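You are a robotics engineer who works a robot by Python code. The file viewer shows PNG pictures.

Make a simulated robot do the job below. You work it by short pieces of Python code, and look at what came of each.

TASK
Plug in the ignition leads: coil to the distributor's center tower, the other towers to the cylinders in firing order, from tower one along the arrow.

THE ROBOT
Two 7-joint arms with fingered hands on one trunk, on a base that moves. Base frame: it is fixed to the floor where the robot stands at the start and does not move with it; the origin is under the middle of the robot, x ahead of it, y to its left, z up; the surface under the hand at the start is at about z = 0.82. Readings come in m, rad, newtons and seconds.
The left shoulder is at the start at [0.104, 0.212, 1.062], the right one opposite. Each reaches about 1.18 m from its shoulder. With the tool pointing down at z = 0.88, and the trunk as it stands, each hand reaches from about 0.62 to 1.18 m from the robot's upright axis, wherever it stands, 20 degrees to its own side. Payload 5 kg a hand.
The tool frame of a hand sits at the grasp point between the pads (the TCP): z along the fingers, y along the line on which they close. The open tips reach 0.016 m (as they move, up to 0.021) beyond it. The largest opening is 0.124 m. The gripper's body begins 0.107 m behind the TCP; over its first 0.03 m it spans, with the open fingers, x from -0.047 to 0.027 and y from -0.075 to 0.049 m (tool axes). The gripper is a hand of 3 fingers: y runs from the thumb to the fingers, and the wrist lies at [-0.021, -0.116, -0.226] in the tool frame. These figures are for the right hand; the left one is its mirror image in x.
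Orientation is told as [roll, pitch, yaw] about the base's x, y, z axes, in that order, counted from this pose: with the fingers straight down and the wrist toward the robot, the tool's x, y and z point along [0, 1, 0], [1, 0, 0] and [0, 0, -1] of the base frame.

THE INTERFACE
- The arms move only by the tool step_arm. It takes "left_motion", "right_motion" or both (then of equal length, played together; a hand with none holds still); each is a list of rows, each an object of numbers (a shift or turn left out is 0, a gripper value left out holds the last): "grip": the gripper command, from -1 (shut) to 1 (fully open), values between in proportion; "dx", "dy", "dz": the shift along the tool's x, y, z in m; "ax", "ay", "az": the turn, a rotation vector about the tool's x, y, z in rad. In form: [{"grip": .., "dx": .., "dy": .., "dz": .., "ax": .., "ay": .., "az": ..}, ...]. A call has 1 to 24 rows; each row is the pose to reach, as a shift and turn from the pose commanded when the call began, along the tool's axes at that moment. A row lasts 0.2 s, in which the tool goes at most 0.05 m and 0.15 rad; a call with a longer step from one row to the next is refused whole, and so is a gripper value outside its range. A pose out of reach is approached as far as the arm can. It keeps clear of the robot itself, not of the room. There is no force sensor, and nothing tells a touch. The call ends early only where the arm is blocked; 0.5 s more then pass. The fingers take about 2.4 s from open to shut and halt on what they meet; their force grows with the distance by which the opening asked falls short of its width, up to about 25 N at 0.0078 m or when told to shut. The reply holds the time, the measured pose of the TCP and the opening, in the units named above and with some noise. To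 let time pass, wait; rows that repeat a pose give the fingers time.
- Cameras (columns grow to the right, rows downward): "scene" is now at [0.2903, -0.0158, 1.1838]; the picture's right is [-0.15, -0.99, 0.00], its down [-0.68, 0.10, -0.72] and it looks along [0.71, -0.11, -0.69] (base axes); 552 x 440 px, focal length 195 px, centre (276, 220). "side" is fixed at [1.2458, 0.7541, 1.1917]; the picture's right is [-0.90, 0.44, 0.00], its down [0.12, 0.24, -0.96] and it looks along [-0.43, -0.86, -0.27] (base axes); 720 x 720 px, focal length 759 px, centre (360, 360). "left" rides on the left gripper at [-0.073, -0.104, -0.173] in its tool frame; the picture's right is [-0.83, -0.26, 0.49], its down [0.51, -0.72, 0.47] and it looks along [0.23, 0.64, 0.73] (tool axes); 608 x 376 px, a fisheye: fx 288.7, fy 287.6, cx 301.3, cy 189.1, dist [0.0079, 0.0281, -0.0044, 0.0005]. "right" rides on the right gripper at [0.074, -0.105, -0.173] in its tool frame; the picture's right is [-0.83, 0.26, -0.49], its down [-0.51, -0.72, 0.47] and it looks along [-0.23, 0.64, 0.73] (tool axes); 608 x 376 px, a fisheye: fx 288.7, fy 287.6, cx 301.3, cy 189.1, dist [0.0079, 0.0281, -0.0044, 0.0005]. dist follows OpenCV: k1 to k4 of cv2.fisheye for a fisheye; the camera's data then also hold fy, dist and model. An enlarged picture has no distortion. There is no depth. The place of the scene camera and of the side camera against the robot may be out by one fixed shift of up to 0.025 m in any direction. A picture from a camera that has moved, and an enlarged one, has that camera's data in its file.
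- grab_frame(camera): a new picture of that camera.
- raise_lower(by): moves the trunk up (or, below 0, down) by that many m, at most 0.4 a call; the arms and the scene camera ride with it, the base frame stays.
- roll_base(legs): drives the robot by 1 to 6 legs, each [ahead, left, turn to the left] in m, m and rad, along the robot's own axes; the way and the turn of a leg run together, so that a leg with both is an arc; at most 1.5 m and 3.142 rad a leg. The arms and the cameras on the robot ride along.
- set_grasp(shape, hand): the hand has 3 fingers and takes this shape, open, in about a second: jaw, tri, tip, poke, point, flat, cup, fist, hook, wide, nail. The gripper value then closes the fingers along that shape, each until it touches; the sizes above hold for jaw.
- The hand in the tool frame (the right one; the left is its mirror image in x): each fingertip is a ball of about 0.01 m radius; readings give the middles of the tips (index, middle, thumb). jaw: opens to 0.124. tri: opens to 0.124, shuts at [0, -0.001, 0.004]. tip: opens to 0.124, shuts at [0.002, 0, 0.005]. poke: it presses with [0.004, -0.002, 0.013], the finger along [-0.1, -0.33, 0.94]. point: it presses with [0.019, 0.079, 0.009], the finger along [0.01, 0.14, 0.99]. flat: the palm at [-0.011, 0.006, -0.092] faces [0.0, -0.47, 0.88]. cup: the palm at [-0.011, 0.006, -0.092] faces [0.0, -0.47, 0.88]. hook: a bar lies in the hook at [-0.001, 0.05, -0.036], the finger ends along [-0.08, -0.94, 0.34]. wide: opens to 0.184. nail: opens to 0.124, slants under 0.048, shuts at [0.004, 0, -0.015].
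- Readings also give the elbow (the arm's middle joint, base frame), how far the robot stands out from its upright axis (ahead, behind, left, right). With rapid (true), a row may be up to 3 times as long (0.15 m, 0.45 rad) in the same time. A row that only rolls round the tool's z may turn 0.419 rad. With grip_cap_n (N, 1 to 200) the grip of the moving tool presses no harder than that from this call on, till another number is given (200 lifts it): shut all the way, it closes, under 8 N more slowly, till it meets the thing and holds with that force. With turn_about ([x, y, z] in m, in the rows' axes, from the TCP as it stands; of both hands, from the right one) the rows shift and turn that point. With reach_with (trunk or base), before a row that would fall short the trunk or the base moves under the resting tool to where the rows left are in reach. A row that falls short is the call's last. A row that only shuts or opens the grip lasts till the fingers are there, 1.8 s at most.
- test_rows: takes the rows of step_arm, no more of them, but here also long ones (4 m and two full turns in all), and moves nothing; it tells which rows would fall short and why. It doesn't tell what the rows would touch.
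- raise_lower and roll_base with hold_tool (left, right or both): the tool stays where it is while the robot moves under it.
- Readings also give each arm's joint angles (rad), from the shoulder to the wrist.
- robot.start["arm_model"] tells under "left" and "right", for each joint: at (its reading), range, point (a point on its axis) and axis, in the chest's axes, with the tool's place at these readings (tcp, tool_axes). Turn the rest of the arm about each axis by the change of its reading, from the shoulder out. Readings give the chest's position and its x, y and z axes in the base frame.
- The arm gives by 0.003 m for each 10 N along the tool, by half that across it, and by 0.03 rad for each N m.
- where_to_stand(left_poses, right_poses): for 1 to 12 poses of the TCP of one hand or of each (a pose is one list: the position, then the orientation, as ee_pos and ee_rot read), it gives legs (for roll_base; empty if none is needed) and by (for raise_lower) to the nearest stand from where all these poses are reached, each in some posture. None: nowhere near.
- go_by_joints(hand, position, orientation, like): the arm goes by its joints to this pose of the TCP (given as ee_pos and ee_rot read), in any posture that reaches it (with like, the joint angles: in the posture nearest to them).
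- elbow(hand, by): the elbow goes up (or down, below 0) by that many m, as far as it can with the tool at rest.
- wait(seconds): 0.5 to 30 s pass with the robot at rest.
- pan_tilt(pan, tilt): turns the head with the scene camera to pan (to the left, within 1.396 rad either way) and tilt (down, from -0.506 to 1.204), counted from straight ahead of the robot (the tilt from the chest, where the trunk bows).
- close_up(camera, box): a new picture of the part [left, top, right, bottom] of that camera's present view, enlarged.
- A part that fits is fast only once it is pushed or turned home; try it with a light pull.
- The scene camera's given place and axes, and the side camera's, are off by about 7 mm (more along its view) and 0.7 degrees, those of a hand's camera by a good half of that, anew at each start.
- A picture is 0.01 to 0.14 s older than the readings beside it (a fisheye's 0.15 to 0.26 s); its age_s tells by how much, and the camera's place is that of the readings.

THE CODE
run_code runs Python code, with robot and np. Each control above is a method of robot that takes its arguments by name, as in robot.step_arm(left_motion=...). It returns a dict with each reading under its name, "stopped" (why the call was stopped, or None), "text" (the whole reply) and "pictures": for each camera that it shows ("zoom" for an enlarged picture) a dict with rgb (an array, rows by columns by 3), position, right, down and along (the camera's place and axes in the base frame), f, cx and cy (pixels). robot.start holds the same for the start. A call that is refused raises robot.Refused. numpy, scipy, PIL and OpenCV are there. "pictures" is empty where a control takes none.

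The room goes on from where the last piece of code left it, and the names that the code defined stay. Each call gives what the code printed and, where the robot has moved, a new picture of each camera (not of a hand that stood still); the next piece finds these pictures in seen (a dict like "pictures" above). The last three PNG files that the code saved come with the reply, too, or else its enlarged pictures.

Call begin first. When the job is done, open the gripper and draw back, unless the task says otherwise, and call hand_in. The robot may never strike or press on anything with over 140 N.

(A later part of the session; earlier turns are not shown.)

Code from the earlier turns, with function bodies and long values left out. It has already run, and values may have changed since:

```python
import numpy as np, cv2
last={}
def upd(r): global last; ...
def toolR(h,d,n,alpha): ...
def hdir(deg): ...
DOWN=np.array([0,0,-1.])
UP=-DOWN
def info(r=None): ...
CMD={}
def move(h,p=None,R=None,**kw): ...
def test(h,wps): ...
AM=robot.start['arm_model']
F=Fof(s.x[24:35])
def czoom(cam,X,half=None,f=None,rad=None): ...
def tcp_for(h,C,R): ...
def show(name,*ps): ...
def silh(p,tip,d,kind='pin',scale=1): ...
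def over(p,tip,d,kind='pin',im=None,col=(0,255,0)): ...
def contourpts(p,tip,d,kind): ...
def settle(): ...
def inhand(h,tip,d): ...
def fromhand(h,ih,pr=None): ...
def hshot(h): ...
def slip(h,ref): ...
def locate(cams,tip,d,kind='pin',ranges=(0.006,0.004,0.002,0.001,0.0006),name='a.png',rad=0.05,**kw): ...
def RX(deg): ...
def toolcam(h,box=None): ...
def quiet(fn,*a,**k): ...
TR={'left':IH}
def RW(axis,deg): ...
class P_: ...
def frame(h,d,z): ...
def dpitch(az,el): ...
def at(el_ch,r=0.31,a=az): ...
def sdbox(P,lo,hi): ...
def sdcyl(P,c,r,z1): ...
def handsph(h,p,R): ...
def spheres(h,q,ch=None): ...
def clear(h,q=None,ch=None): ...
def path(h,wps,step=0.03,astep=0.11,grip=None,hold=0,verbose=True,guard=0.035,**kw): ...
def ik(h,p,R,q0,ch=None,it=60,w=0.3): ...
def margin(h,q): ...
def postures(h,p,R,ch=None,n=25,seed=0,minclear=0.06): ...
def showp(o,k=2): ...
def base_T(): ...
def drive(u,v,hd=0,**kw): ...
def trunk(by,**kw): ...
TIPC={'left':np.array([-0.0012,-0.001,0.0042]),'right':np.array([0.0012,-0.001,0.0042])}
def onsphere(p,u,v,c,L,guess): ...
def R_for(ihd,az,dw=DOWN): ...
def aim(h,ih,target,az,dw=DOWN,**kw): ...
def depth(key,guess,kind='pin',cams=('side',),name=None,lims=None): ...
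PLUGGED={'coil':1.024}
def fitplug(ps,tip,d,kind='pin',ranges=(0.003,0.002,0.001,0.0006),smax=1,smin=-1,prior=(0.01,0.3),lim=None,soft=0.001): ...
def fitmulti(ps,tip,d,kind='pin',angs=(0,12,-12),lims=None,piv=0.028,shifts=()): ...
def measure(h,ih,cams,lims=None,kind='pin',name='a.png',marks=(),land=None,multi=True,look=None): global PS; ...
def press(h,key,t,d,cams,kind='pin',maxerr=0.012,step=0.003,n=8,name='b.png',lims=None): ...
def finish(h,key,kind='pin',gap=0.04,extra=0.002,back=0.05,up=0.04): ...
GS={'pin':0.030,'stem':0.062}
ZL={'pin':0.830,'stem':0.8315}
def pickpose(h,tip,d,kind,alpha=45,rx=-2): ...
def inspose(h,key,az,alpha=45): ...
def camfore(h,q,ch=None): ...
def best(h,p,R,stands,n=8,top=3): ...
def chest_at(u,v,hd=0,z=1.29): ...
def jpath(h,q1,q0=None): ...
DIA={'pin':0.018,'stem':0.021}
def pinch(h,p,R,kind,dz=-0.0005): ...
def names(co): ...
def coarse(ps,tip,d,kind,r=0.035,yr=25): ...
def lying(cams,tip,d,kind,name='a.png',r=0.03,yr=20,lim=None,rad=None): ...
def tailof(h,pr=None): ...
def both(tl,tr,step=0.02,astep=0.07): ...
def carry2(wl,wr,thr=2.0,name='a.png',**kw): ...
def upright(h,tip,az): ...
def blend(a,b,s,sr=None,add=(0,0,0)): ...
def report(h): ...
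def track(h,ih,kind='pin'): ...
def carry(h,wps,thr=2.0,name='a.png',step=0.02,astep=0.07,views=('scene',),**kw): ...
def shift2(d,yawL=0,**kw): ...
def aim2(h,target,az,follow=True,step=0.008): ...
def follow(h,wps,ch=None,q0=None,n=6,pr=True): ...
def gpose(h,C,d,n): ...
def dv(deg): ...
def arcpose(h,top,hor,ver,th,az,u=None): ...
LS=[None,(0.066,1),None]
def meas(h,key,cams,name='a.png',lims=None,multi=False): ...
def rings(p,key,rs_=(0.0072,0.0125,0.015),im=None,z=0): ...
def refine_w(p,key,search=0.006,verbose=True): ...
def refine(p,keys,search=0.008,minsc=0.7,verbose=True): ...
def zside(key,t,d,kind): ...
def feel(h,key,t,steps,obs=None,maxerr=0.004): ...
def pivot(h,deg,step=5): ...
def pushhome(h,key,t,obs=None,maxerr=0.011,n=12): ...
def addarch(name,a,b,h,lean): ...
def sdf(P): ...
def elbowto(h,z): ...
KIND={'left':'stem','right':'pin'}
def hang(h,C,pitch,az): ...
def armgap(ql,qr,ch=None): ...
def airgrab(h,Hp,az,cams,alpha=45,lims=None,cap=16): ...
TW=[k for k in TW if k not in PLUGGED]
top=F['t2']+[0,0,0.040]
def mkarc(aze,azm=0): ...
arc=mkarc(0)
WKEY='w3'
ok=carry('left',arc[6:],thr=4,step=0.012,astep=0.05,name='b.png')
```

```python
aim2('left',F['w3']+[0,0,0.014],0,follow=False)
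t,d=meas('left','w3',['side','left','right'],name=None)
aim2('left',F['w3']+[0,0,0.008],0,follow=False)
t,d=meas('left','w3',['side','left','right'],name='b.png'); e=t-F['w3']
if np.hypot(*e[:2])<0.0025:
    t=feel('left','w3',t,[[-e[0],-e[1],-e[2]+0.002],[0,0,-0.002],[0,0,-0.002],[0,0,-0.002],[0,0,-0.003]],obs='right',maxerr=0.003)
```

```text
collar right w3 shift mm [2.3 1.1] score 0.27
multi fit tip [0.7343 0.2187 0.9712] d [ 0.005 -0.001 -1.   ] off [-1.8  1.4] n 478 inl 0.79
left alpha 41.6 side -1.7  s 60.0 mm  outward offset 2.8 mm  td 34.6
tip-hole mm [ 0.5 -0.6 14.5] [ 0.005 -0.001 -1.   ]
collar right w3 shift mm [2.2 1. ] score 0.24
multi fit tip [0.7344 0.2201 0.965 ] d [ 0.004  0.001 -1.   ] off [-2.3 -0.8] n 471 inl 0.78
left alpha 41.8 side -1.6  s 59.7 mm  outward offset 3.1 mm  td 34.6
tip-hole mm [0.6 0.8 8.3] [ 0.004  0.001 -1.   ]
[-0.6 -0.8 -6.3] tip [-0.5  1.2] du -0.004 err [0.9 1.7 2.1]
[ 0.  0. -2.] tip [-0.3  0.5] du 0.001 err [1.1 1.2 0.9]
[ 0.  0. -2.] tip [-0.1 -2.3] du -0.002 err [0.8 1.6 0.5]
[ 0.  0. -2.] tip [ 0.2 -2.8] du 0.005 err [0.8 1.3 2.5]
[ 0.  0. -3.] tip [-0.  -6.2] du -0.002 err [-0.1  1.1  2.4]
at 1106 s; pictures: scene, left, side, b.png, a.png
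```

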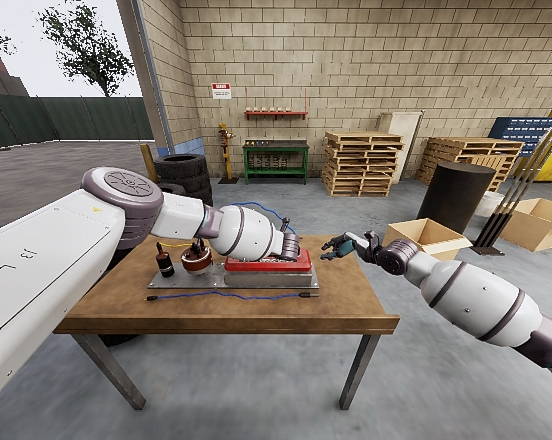

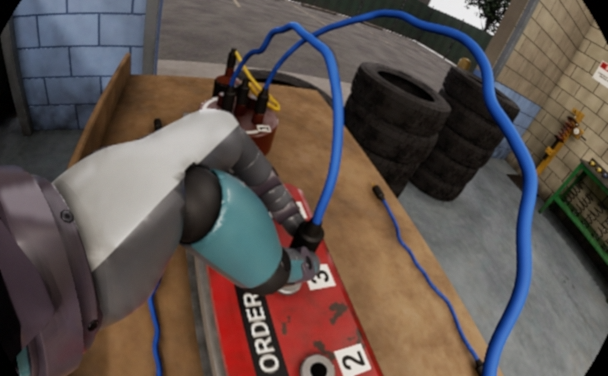

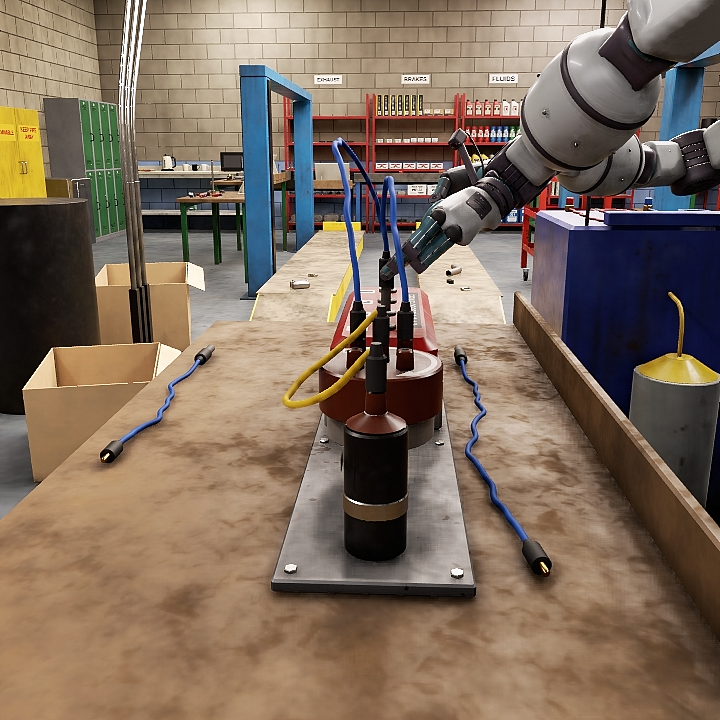

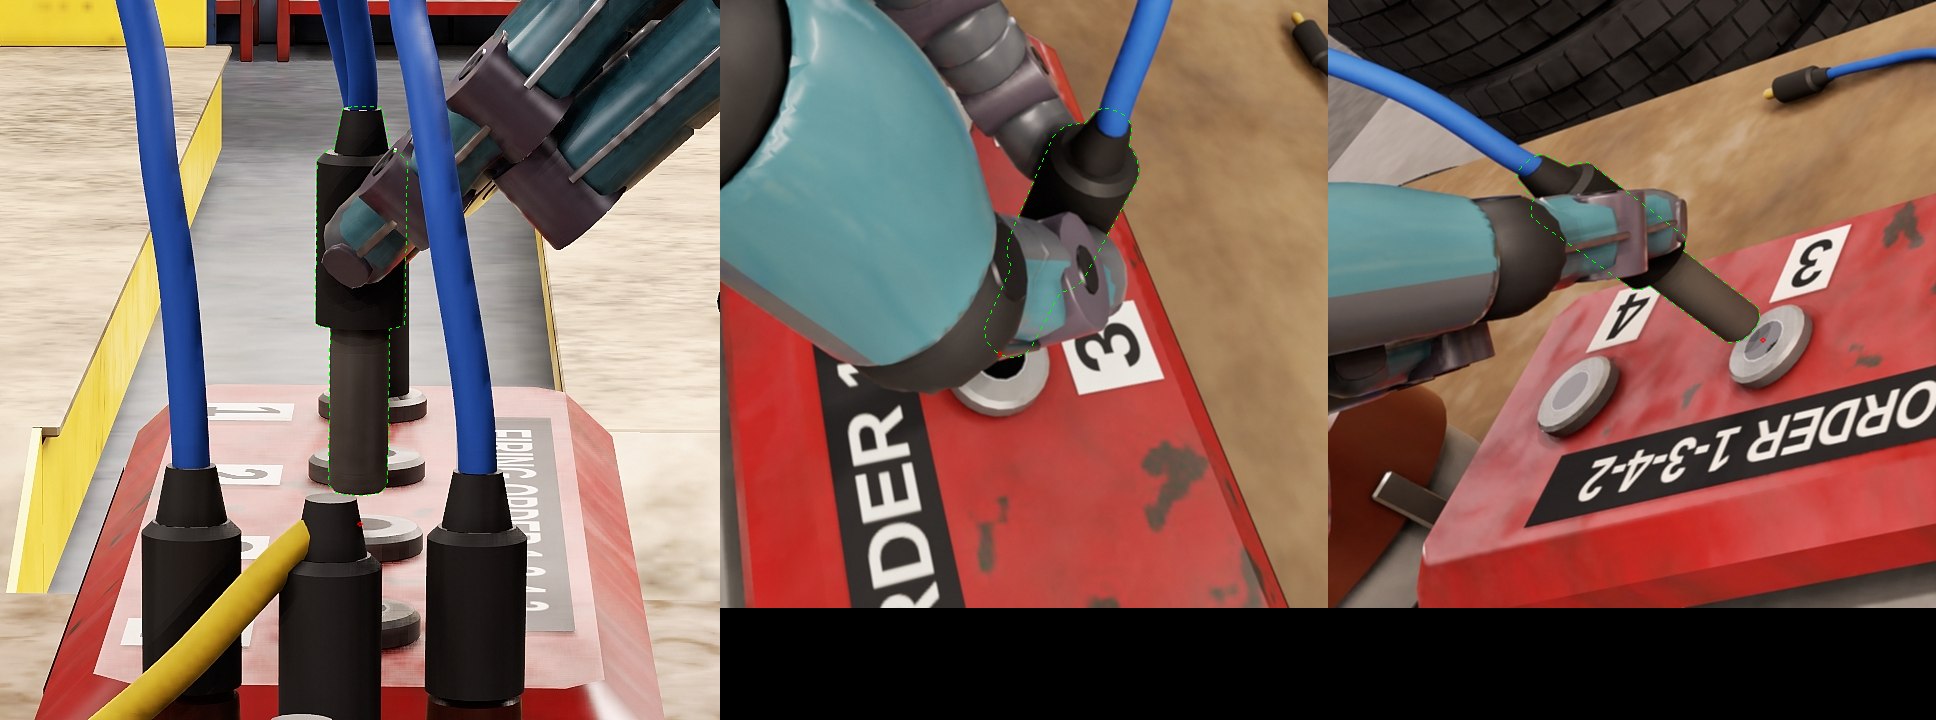

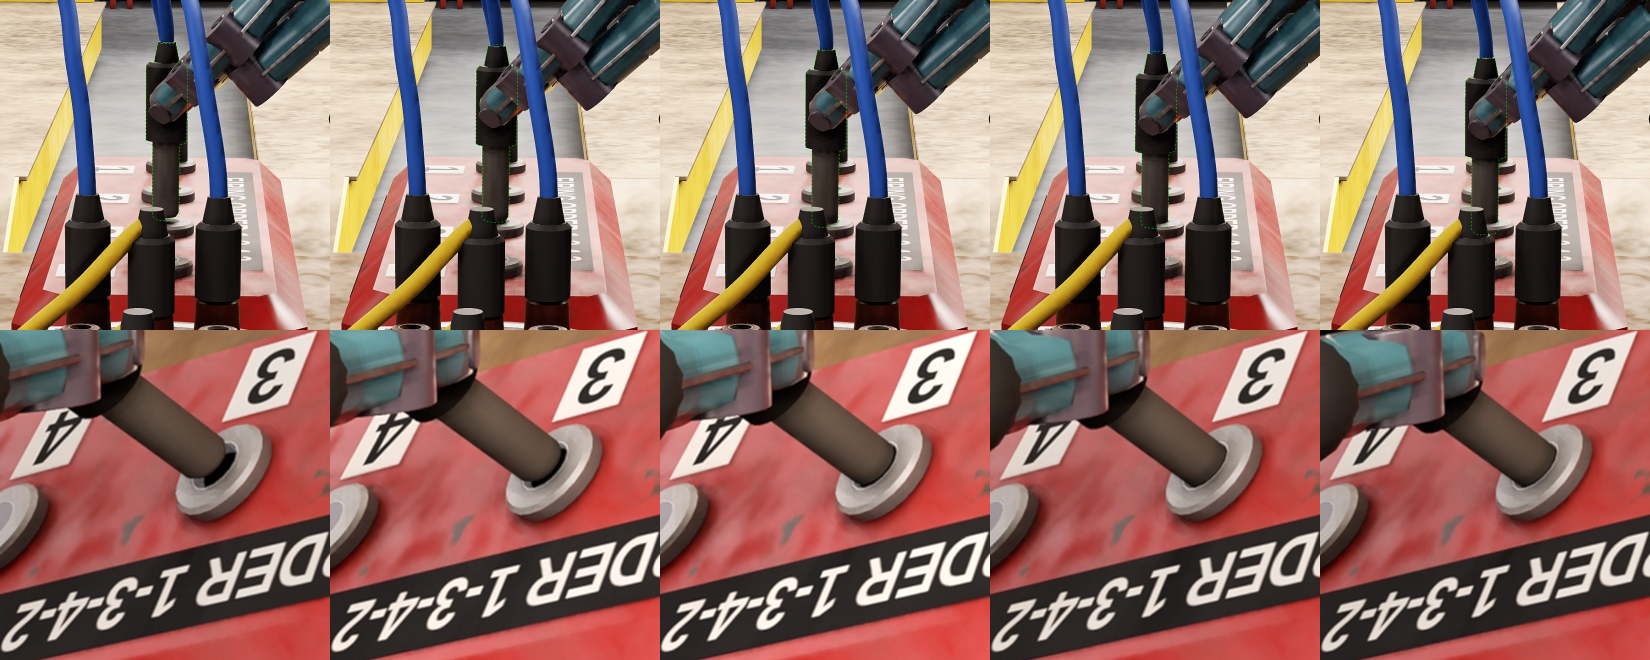

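```python
import inspect
print(t)
info()
```

```text
[0.7338 0.2193 0.9506]
left p [0.7258 0.2198 1.0131] z [ 0.751 -0.    -0.66 ] x [-0.66   0.039 -0.75 ] gap 0.0147 tip elbow [0.335 0.42  1.374] 
   q [1.808, 0.223, -2.185, 1.401, -2.353, 1.503, 0.124] tips [[-0.0033, 0.0164, 0.0054], [0.0133, -0.0033, -0.071], [-0.0009, -0.018, 0.003]]
right p [ 0.6209 -0.0505  1.0594] z [ 0.211  0.792 -0.574] x [0.151 0.553 0.819] gap 0.0337 tip elbow [ 0.085 -0.456  1.149] 
   q [0.864, 0.934, -0.812, 1.787, 0.962, -0.574, 1.333] tips [[0.0017, 0.0261, 0.0052], [-0.013, -0.0049, -0.0574], [-0.0006, -0.0269, 0.0044]]
base [-0.1509  0.1247] 0.013 chest [-0.1545  0.1235  1.3708] trunk [-0.551, 0.013] stopped None t 1106.1
at 1106 s; pictures: none, as the robot has not moved
```

```python
t=pushhome('left','w3',t,obs='right',n=16)
```

```text
tip [ 0.1 -9.7] du -0.002 err [1.  0.5 2.6] [[-3, 16, 5], [-1, -18, 3]]
tip [ -0.3 -12.9] du 0.003 err [-0.4  1.3  1.4] [[-3, 16, 5], [-1, -18, 3]]
tip [  0.2 -14.5] du 0.012 err [0.3 0.7 2.8] [[-3, 16, 5], [-1, -18, 3]]
tip [  0.4 -16.1] du 0.004 err [1.  1.  1.9] [[-4, 17, 5], [-2, -16, 3]]
tip [  0.3 -16.4] du -0.003 err [-0.4 -0.2  4. ] [[-5, 17, 6], [-2, -16, 3]]
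tip [  0.2 -20.4] du -0.011 err [ 0.2 -1.1  3.5] [[-5, 17, 6], [-2, -16, 3]]
tip [ -0.1 -23.4] du -0.003 err [-0.5  0.9  5. ] [[-2, 17, 4], [-2, -17, 3]]
tip [ -0.2 -23.7] du -0.011 err [ 1.  -0.6  7.9] [[-2, 15, 5], [-1, -18, 3]]
tip [  0.  -24.4] du -0.010 err [ 0.5  0.3 10.2] [[-2, 15, 5], [-1, -18, 3]]
tip [  0.  -29.6] du -0.011 err [0.3 0.3 5.8] [[-6, 16, 6], [-4, -17, 3]]
tip [  0.  -29.9] du -0.008 err [-1.2  0.2  7.5] [[-6, 16, 6], [-4, -17, 3]]
tip [ -0.1 -31.5] du -0.012 err [-0.8  1.   9.2] [[-7, 16, 5], [-3, -16, 3]]
tip [ -0.1 -36.5] du -0.007 err [0.2 0.6 8.1] [[-3, 16, 5], [-3, -16, 3]]
tip [ -0.1 -38.7] du -0.008 err [-1.1  1.5  9.6] [[-3, 16, 5], [-3, -17, 3]]
tip [ -0.2 -40.3] du -0.010 err [-0.2  0.7 10.1] [[-3, 16, 5], [-3, -17, 3]]
at 1124 s; pictures: scene, left, side, a.png, b.png
```

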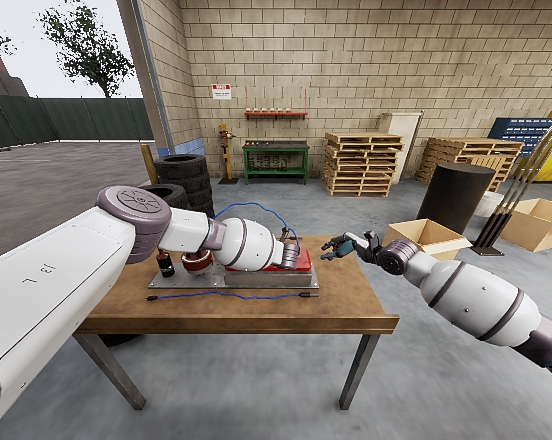

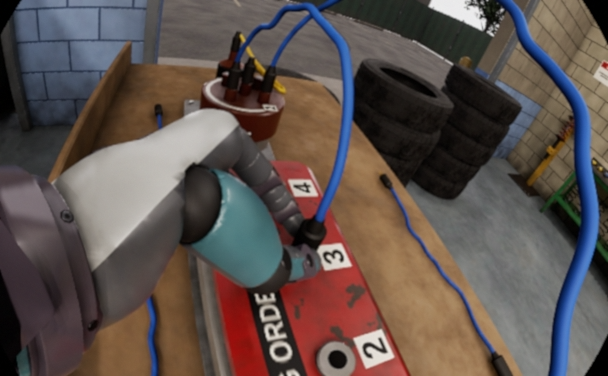

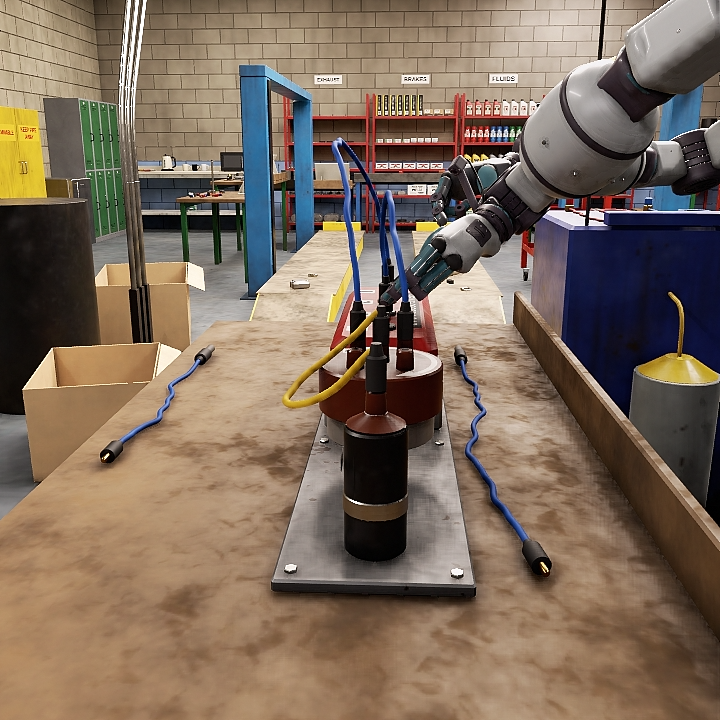

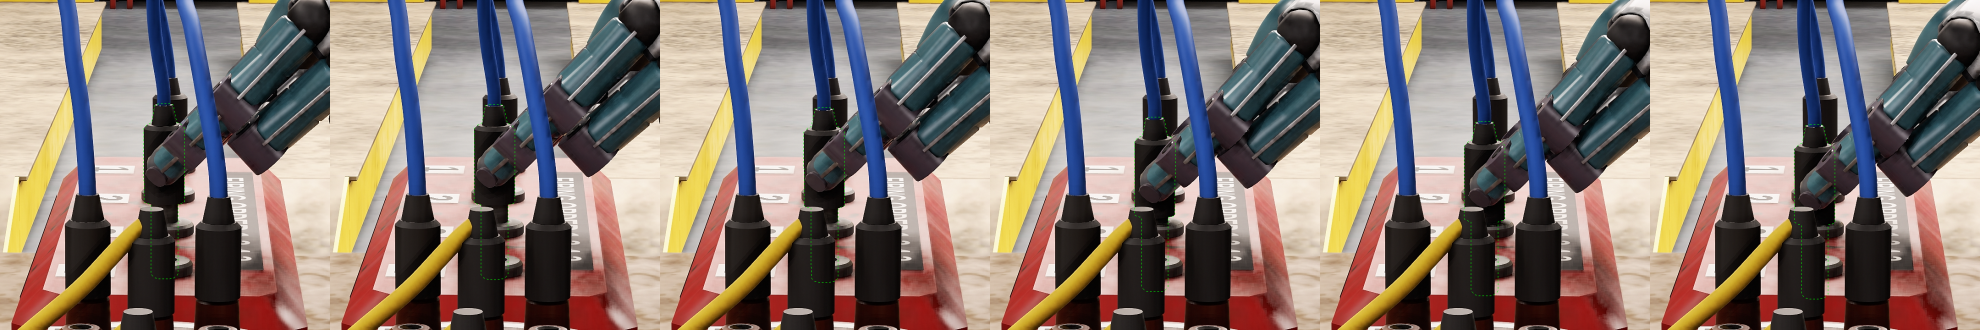

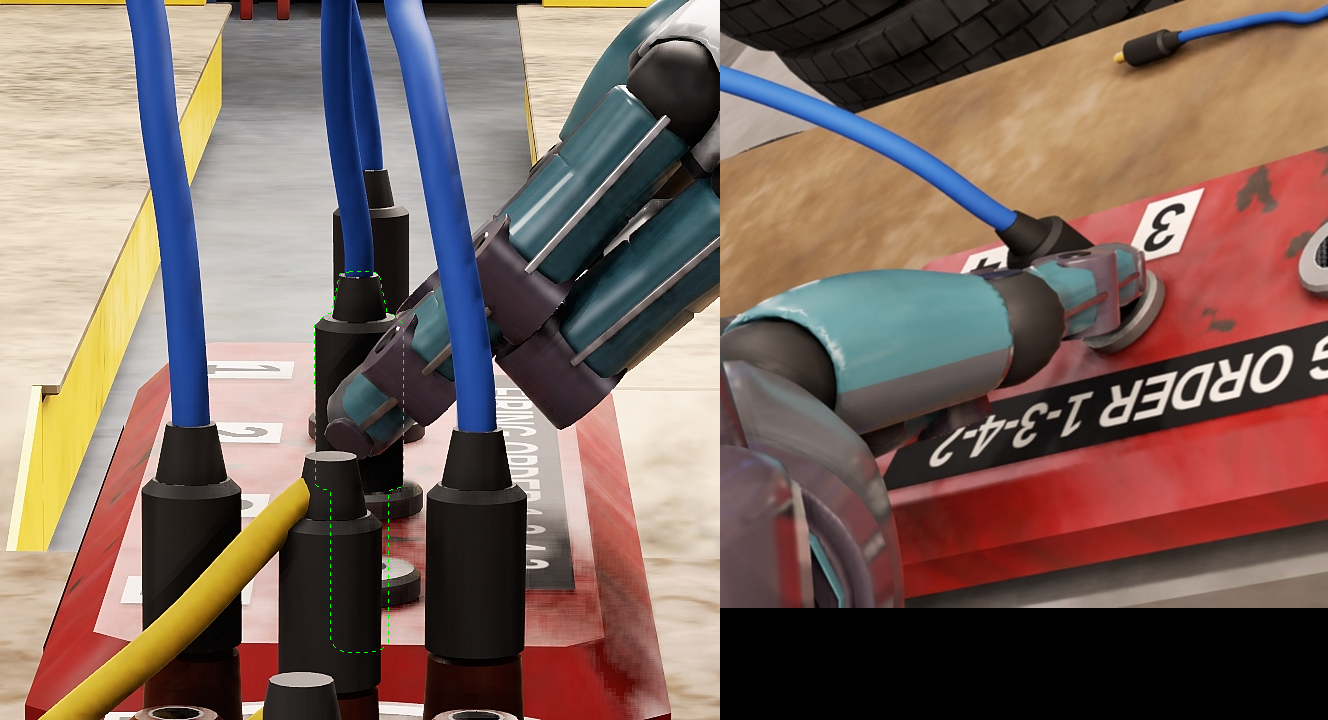

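```python
finish('left','w3',kind='stem',gap=0.042,extra=0.002,back=0.06,up=0.035)
info()
```

```text
pressed, pulled (depth, arm give): [(np.float64(41.4), np.float64(11.7)), (np.float64(41.3), np.float64(1.3))]
gap 0.0433 tips [[-0.0012, 0.0313, 0.0051], [0.0129, -0.0042, -0.0576], [-0.0002, -0.0319, 0.0026]] None
left at [0.6466 0.2197 1.0838] err mm [0.7 1.  2.9] gap 0.0434 q [1.9, 0.33, -2.12, 1.7, -2.33, 1.68, 0.17] {'arm': (0.28, 'fore', 'lip'), 'hand': (0.152, 'hand', 'cover')}
left p [0.6471 0.2197 1.0842] z [ 0.746  0.003 -0.666] x [-0.665  0.039 -0.746] gap 0.0434 tip elbow [0.324 0.47  1.422] 
   q [1.902, 0.328, -2.115, 1.703, -2.33, 1.686, 0.171] tips [[-0.0012, 0.0313, 0.0051], [0.0128, -0.0039, -0.0566], [-0.0002, -0.0319, 0.0026]]
right p [ 0.6196 -0.0501  1.06  ] z [ 0.21   0.791 -0.574] x [0.15  0.554 0.819] gap 0.0337 tip elbow [ 0.09  -0.453  1.147] 
   q [0.864, 0.932, -0.813, 1.785, 0.963, -0.572, 1.332] tips [[0.0017, 0.0261, 0.0052], [-0.013, -0.0049, -0.0574], [-0.0006, -0.0269, 0.0044]]
base [-0.1509  0.1247] 0.013 chest [-0.1539  0.1241  1.3718] trunk [-0.551, 0.013] stopped None t 1132.0
at 1132 s; pictures: scene, left, side, 2338_zoom.png, 2342_zoom.png
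```

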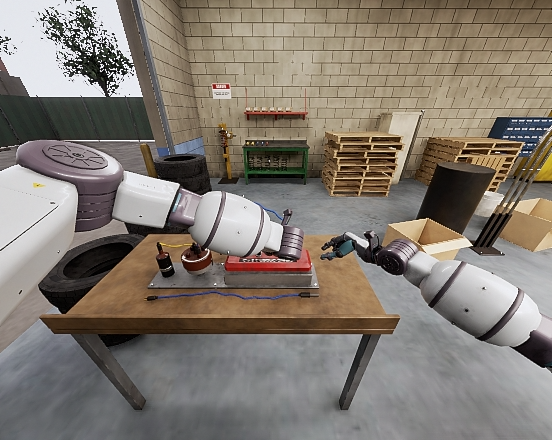

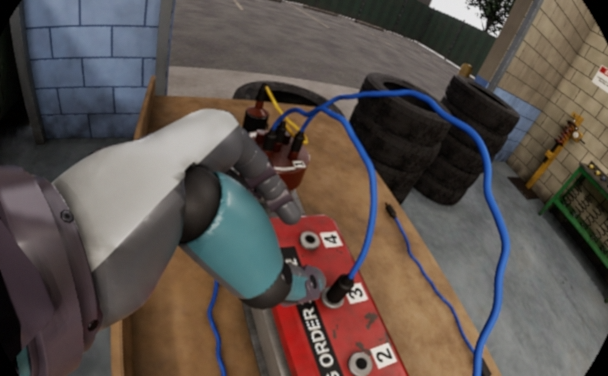

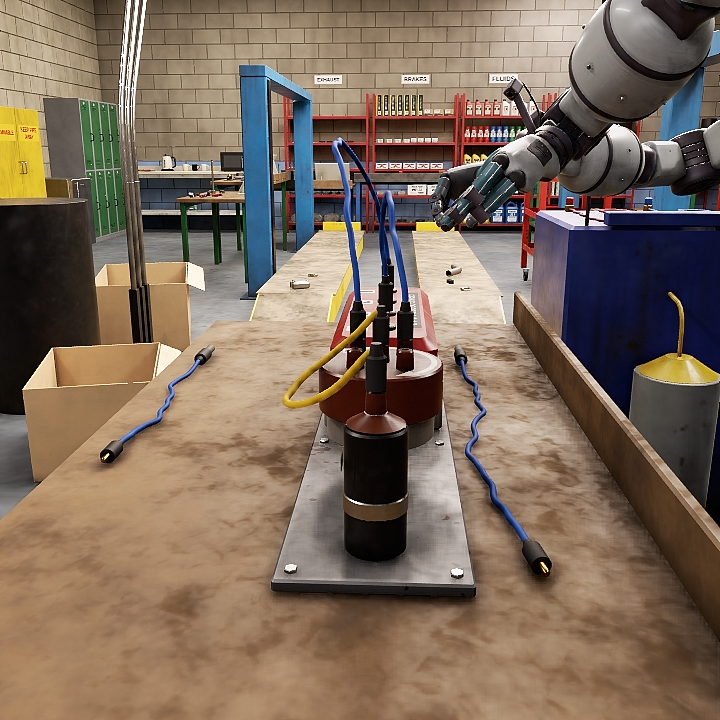

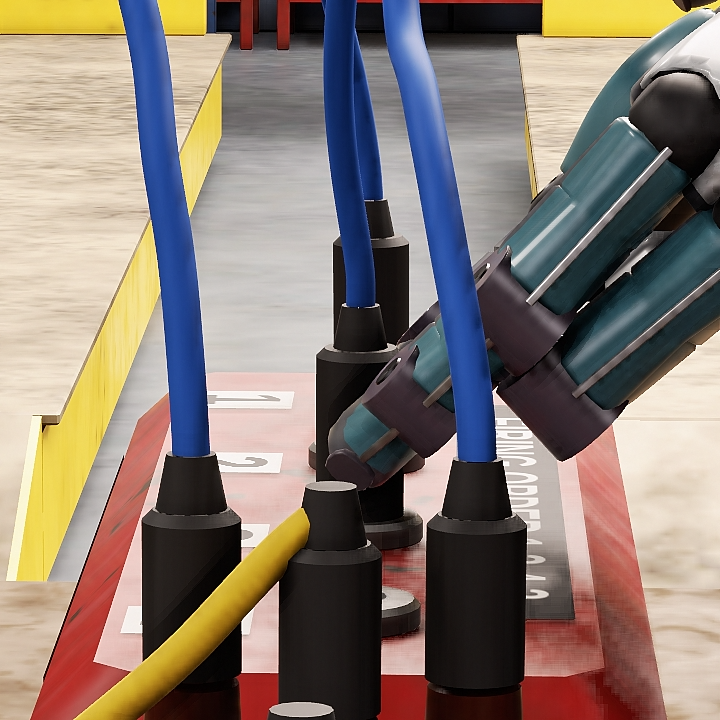

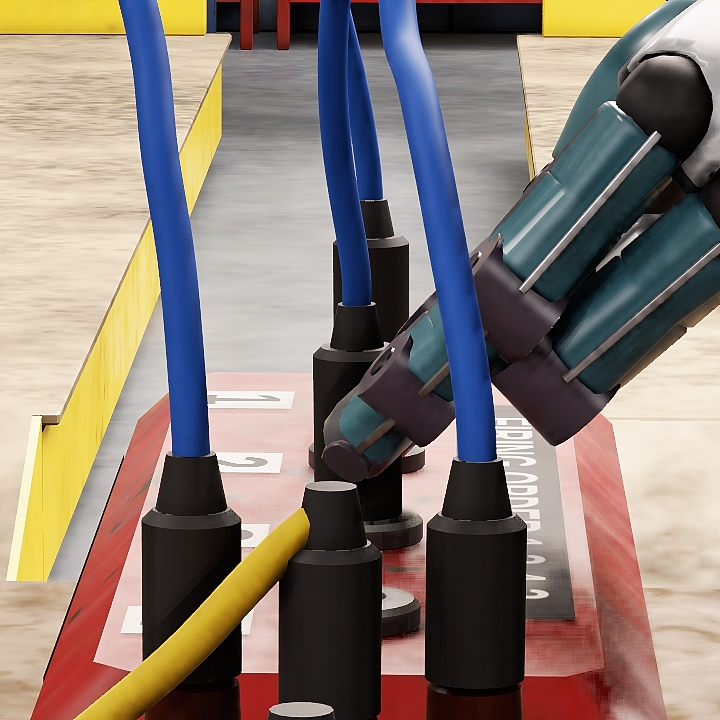

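```python
addarch('arch2','t2','w3',0.12,0.0)
print(PLUGGED,TW,KIND,WKEY)
```

```text
{'coil': 1.024, 'ctr': np.float64(1.0236272021338986), 't1': np.float64(1.0236272021338986), 'w1': np.float64(1.0087370748049165), 't2': np.float64(1.0236272021338986), 'w3': np.float64(1.0077370748049166)} ['t3', 't4'] {'left': 'stem', 'right': 'pin'} w3
at 1132 s; pictures: none, as the robot has not moved
```

```python
print(GS,ZL,DIA,TIPC,LS,TR)
print(AM['left']['range'],AM['right']['range'])
KIND={'left':'pin','right':'stem'}
for az in (-90,-70,-50):
    R=toolR('left',DOWN,hdir(az),45); p=tcp_for('left',F['t4']+[0,0,0.029-0.014],R)
    print('az',az)
    best('left',p,R,[(u,v,0,1.372) for u in (-0.14,0.0) for v in (0.45,0.6,0.75)],n=8,top=4)
a=czoom('side',F['t4']+[0,0,0.02],rad=0.07); b=czoom('left',F['t4']+[0,0,0.02],rad=0.1)
show('a.png',a,b)
```

```text
{'pin': 0.03, 'stem': 0.062} {'pin': 0.83, 'stem': 0.8315} {'pin': 0.018, 'stem': 0.021} {'left': array([-0.0012, -0.001 ,  0.0042]), 'right': array([ 0.0012, -0.001 ,  0.0042])} [None, (0.066, 1), None] {'left': (array([ 0.0403, -0.001 ,  0.0464]), array([ 0.7446, -0.0276,  0.667 ])), 'right': (array([-0.0171,  0.0003,  0.0269]), array([-0.6698,  0.0057,  0.7425]))}
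[[-1.15192, 2.96706], [-0.40143, 2.56563], [-2.56563, 2.56563], [0.03491, 2.51327], [-2.86234, 2.86234], [-2.00713, 2.00713], [-3.00197, 3.00197]] [[-1.15192, 2.96706], [-0.40143, 2.56563], [-2.56563, 2.56563], [0.03491, 2.51327], [-2.86234, 2.86234], [-2.00713, 2.00713], [-3.00197, 3.00197]]
az -90
   stand [0.   0.45 0.   1.37] m 0.82 [ 1.49  0.87 -1.72  1.68 -2.04  0.31 -1.8 ] elb [0.34 1.   1.28] {'arm': (0.134, 'fore', 'p_coil'), 'hand': (0.033, 'hand', 'p_coil')} camf 0.109
   stand [-0.14  0.75  0.    1.37] m 0.58 [ 1.54  0.18 -1.76  1.02 -1.92  0.33 -1.76] elb [0.34 1.01 1.27] {'arm': (0.134, 'fore', 'p_coil'), 'hand': (0.033, 'hand', 'p_coil')} camf 0.109
   stand [-0.14  0.6   0.    1.37] m 0.58 [ 1.67  0.4  -1.99  1.18 -1.51  0.17 -2.05] elb [0.33 0.97 1.32] {'arm': (0.137, 'fore', 'p_coil'), 'hand': (0.033, 'hand', 'p_coil')} camf 0.109
   stand [-0.14  0.45  0.    1.37] m 0.51 [ 0.88  0.11 -0.06  1.2   0.78 -1.17  0.26] elb [0.21 0.71 1.03] {'arm': (0.112, 'fore', 'lip'), 'hand': (0.033, 'hand', 'p_coil')} camf 0.109
az -70
   stand [-0.14  0.75  0.    1.37] m 0.54 [ 1.66  0.14 -1.97  1.18  0.56 -0.58  2.44] elb [0.35 0.99 1.32] {'arm': (0.158, 'fore', 'p_coil'), 'hand': (0.028, 'hand', 'p_coil')} camf 0.109
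   stand [-0.14  0.45  0.    1.37] m 0.45 [ 1.21  0.64 -1.21  1.41 -2.41  0.62 -1.59] elb [0.23 0.92 1.18] {'arm': (0.158, 'fore', 'p_coil'), 'hand': (0.028, 'hand', 'p_coil')} camf 0.109
   stand [-0.14  0.45  0.    1.37] m 0.39 [ 0.76 -0.01  0.02  1.41  0.37 -1.11  0.6 ] elb [0.17 0.66 0.99] {'arm': (0.102, 'fore', 'lip'), 'hand': (0.028, 'hand', 'p_coil')} camf 0.109
   stand [0.   0.45 0.   1.37] m 0.38 [ 0.49 -0.02  0.02  1.84  0.34 -1.26  0.65] elb [0.2  0.65 0.93] {'arm': (0.07, 'fore', 'lip'), 'hand': (0.028, 'hand', 'p_coil')} camf 0.109
az -50
   stand [-0.14  0.75  0.    1.37] m 0.37 [ 1.59  0.07 -1.87  1.19  0.49 -0.99  2.63] elb [0.35 0.96 1.29] {'arm': (0.181, 'fore', 'p_coil'), 'hand': (0.034, 'hand', 'p_coil')} camf 0.109
   stand [0.   0.6  0.   1.37] m 0.29 [ 0.48 -0.11 -0.37  1.82 -0.28 -1.23  1.32] elb [0.2  0.74 0.93] {'arm': (0.079, 'fore', 'lip'), 'hand': (0.033, 'hand', 'p_coil')} camf 0.109
   stand [0.   0.45 0.   1.37] m 0.26 [ 0.43 -0.14 -0.03  1.92 -0.09 -1.21  0.95] elb [0.17 0.59 0.92] {'arm': (0.079, 'fore', 'lip'), 'hand': (0.033, 'hand', 'p_coil')} camf 0.109
   stand [-0.14  0.45  0.    1.37] m 0.25 [ 0.69 -0.15  0.03  1.51 -0.08 -1.07  0.94] elb [0.14 0.59 0.98] {'arm': (0.104, 'fore', 'lip'), 'hand': (0.033, 'hand', 'p_coil')} camf 0.109
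at 1132 s; pictures: a.png
```

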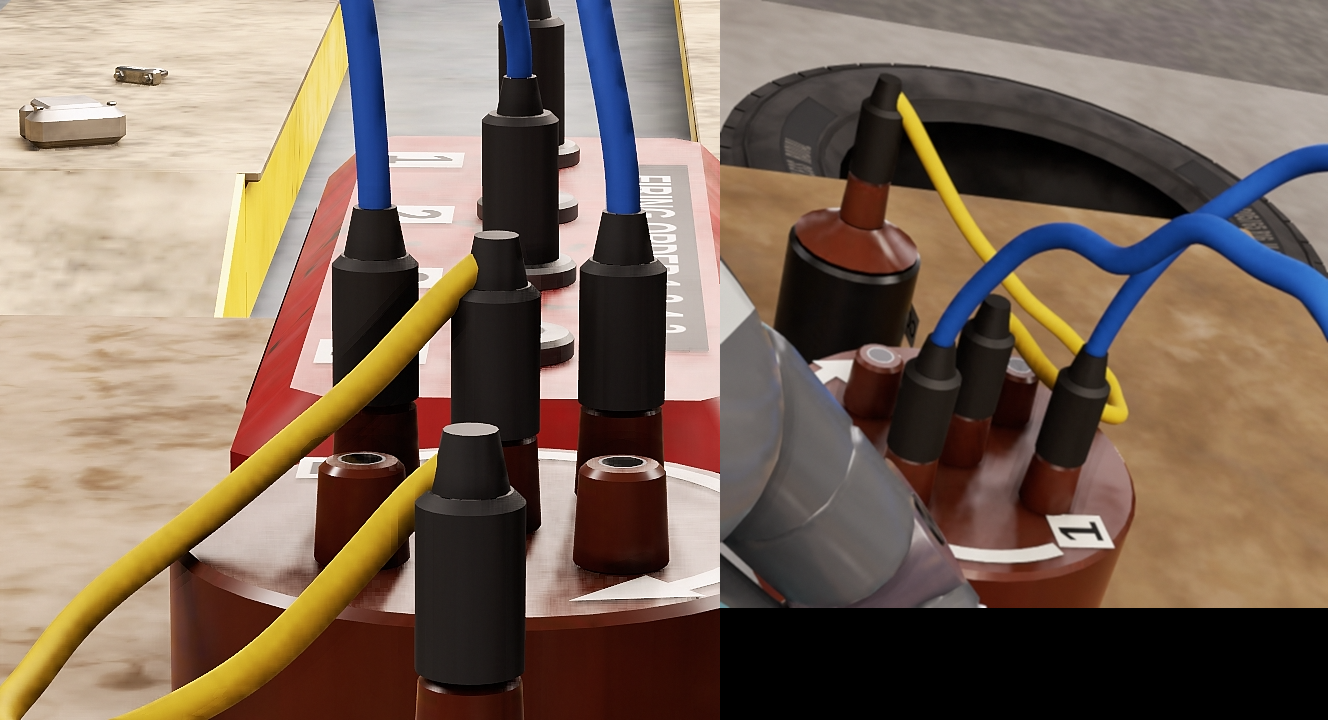

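```python
R=toolR('left',DOWN,hdir(-25),45)
print(test('left',[(np.array([0.56,0.30,1.22]),CMD['left'][1]),(np.array([0.52,0.48,1.30]),R)])[:300])
follow('left',[(np.array([0.56,0.30,1.22]),CMD['left'][1]),(np.array([0.52,0.48,1.30]),R)])
path('left',[(np.array([0.56,0.30,1.22]),CMD['left'][1]),(np.array([0.52,0.48,1.30]),R)])
tA,dA=lying(['side','scene'],[0.609,-0.052],[0,-1],'stem')
print(tA,dA)
for al in (-10,5,25):
    p,R=pickpose('right',tA,dA,'stem',al); print('alpha',al)
    best('right',p,R,[(u,v,0,z) for u in (-0.25,-0.14) for v in (0.125,-0.05) for z in (1.372,1.29)],n=5,top=3)
```

```text
every row is in reach
left fingertips at the last pose, as now bent (base frame): [[0.717, 0.176, 1.3], [0.657, 0.199, 1.333], [0.664, 0.141, 1.3]]
   [0.56 0.3  1.22] [ 2.14  0.58 -2.08  2.07 -2.24  1.8   0.12] e 0.0000 elb [0.25 0.58 1.51] [0.386, 0.205]
   [0.52 0.48 1.3 ] [ 2.44  1.22 -2.18  2.23 -2.33  1.3  -0.62] e 0.0000 elb [0.02 0.78 1.48] [0.488, 0.294]
left at [0.5223 0.4797 1.3109] err mm [ 2.3 -0.3 10.9] gap 0.0435 q [2.43, 1.23, -2.14, 2.23, -2.32, 1.31, -0.64] {'arm': (0.492, 'fore', 'arch2'), 'hand': (0.3, 'hand', 'arch2')}
fit tip [ 0.6094 -0.0512  0.8333] d [ 0.002 -1.    -0.   ] off [] n 402 inl 0.61
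[ 0.6094 -0.0512  0.8333] [ 0.0021 -1.     -0.    ]
alpha -10
   stand [-0.25  0.12  0.    1.29] m 1.00 [ 1.57  0.67 -1.47  1.52  0.75 -0.89  1.14] elb [ 0.18 -0.36  1.13] {'arm': (0.1, 'fore', 'lip'), 'hand': (-0.023, 'hand', 'cover')} camf 0.109
   stand [-0.25 -0.05  0.    1.29] m 0.76 [ 1.45  0.36 -1.26  1.41  0.55 -1.1   1.15] elb [ 0.21 -0.4   1.06] {'arm': (0.081, 'fore', 'lip'), 'hand': (-0.023, 'hand', 'cover')} camf 0.109
   stand [-0.14  0.12  0.    1.29] m 0.67 [ 1.51  0.81 -1.47  1.84  0.6  -1.    1.32] elb [ 0.24 -0.41  1.13] {'arm': (0.096, 'fore', 'lip'), 'hand': (-0.023, 'hand', 'cover')} camf 0.109
alpha 5
   stand [-0.25  0.12  0.    1.29] m 0.81 [ 1.46  0.56 -1.27  1.51  0.54 -1.2   0.97] elb [ 0.18 -0.31  1.08] {'arm': (0.094, 'fore', 'lip'), 'hand': (-0.023, 'hand', 'cover')} camf 0.109
   stand [-0.14  0.12  0.    1.29] m 0.67 [ 1.36  0.69 -1.26  1.83  0.46 -1.34  1.11] elb [ 0.25 -0.36  1.07] {'arm': (0.087, 'fore', 'lip'), 'hand': (-0.023, 'hand', 'cover')} camf 0.109
   stand [-0.25 -0.05  0.    1.29] m 0.62 [ 1.36  0.22 -1.11  1.35  0.32 -1.36  0.94] elb [ 0.21 -0.33  1.02] {'arm': (0.078, 'fore', 'lip'), 'hand': (-0.023, 'hand', 'cover')} camf 0.109
alpha 25
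   stand [-0.14  0.12  0.    1.37] m 0.59 [ 1.53  0.44 -1.98  1.54  0.55 -1.29  1.36] elb [ 0.31 -0.26  1.26] {'arm': (0.112, 'fore', 'lip'), 'hand': (-0.023, 'hand', 'cover')} camf 0.109
   stand [-0.14 -0.05  0.    1.37] m 0.54 [ 1.44  0.13 -1.86  1.31  0.57 -1.42  1.33] elb [ 0.33 -0.29  1.22] {'arm': (0.108, 'fore', 'lip'), 'hand': (-0.023, 'hand', 'cover')} camf 0.109
   stand [-0.25  0.12  0.    1.29] m 0.53 [ 1.39  0.41 -1.19  1.44  0.26 -1.48  0.78] elb [ 0.19 -0.25  1.05] {'arm': (0.075, 'fore', 'lip'), 'hand': (-0.023, 'hand', 'cover')} camf 0.109
at 1136 s; pictures: scene, right, left, side, a.png
```

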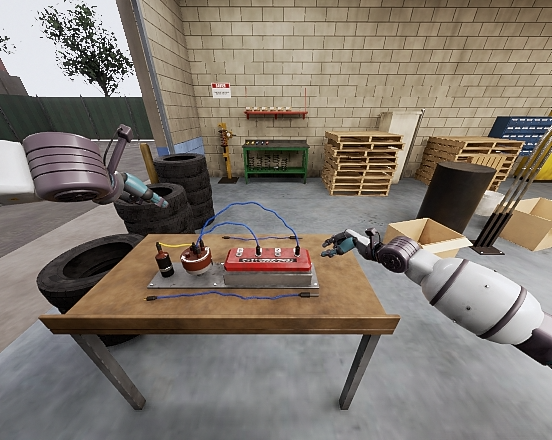

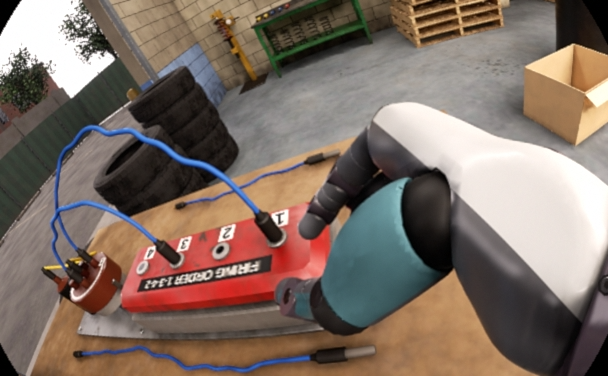

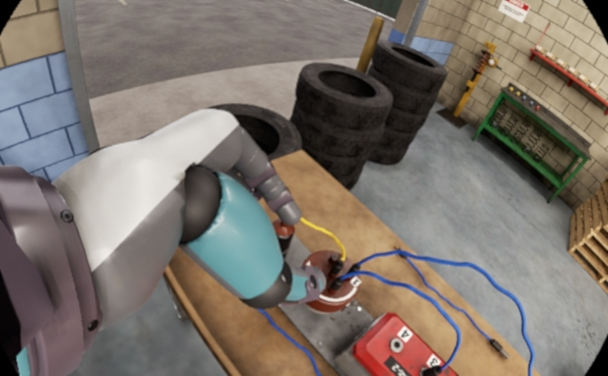

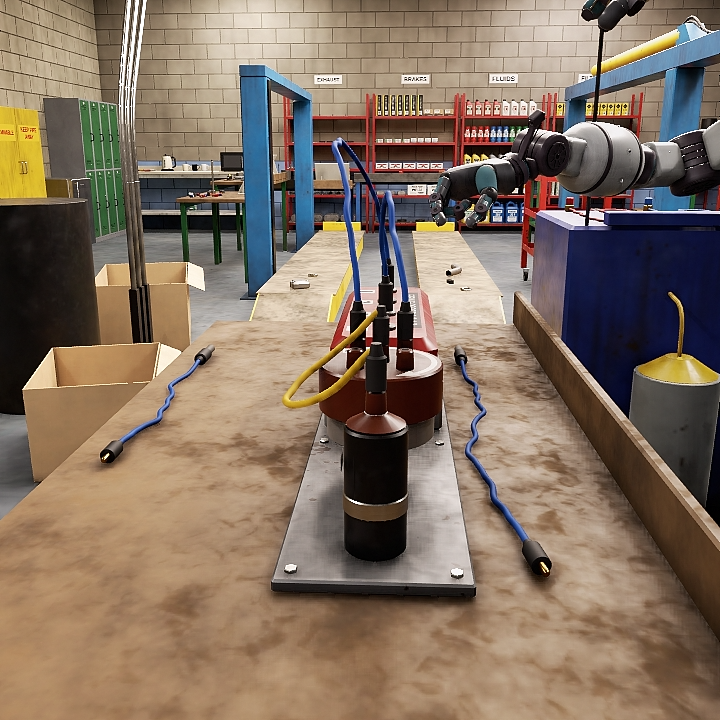

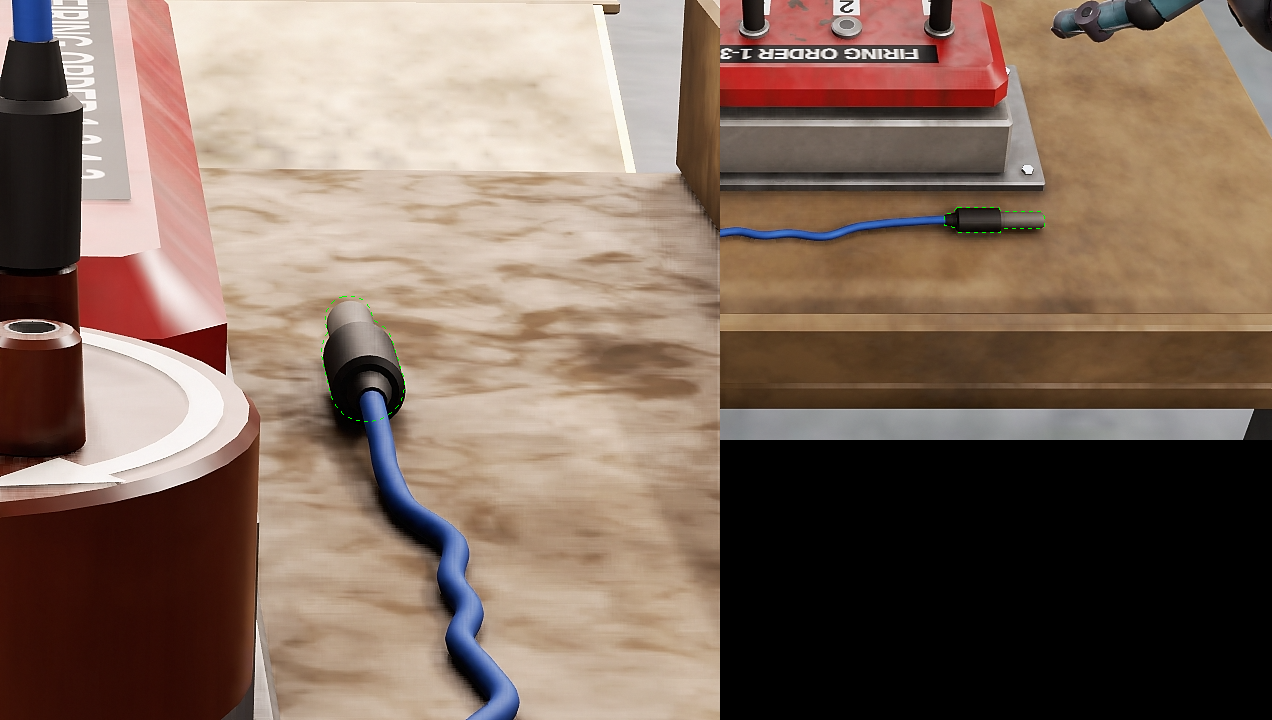

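```python
C=tA-dA*0.014; C[2]=0.8315
R=RW(UP,-12)@toolR('right',dA,DOWN,-25)@RX(-2); p=tcp_for('right',C,R)
print(R.round(2),p)
for z in (1.372,1.29):
    print(z); follow('right',[(p+[0,-0.03,0.15],R),(p,R),(p+[0.08,-0.24,0],R)],ch=chest_at(-0.151,0.125,0,z),q0=last['right_joint angles'])
```

```text
[[ 0.19  0.97  0.12]
 [ 0.89 -0.22  0.41]
 [ 0.42  0.03 -0.91]] [ 0.6096 -0.0401  0.8348]
1.372
   [ 0.61 -0.07  0.98] [ 0.99  0.87 -0.98  1.78  0.71 -0.96  1.24] e 0.0000 elb [ 0.12 -0.43  1.16] [0.206, 0.081]
   [ 0.61 -0.04  0.83] [ 0.85  0.75 -1.03  1.6   0.51 -0.78  1.28] e 0.0000 elb [ 0.12 -0.39  1.09] [0.079, 0.013]
   [ 0.69 -0.28  0.83] [ 1.03  0.87 -1.13  1.15  1.27 -0.5   0.56] e 0.0000 elb [ 0.13 -0.43  1.16] [0.088, 0.041]
1.29
   [ 0.61 -0.07  0.98] [ 1.23  0.93 -0.85  1.96  0.77 -1.13  1.25] e 0.0000 elb [ 0.15 -0.45  1.09] [0.184, 0.081]
   [ 0.61 -0.04  0.83] [ 1.07  0.83 -0.93  1.84  0.55 -0.95  1.3 ] e 0.0000 elb [ 0.14 -0.42  1.03] [0.068, 0.013]
   [ 0.69 -0.28  0.83] [ 1.18  1.   -0.94  1.43  1.13 -0.66  0.72] e 0.0000 elb [ 0.12 -0.47  1.1 ] [0.075, 0.041]
at 1136 s; pictures: none, as the robot has not moved
```

```python
path('right',[(p+[0,-0.04,0.15],R),(p+[0,-0.012,0.03],R)],step=0.02); settle()
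t_,d_=lying(['right','side'],tA,dA,'stem',r=0.006,yr=5); print(t_,d_)
show('b.png',czoom('side',p+[0,0,0.05],rad=0.12),czoom('scene',p+[0,0,0.05],rad=0.14))
```

```text
right at [ 0.6097 -0.0548  0.8639] err mm [ 0.1 -2.7 -0.9] gap 0.0336 q [0.87, 0.8, -1.0, 1.66, 0.56, -0.82, 1.28] {'arm': (0.108, 'fore', 'lip'), 'hand': (0.027, 'hand', 'cover')}
fit tip [ 0.6088 -0.053   0.8314] d [ 0.002 -1.     0.002] off [1.1 2.1] n 379 inl 0.92
[ 0.6088 -0.053   0.8314] [ 0.0015 -1.      0.0024]
at 1140 s; pictures: scene, right, left, side, a.png, b.png
```

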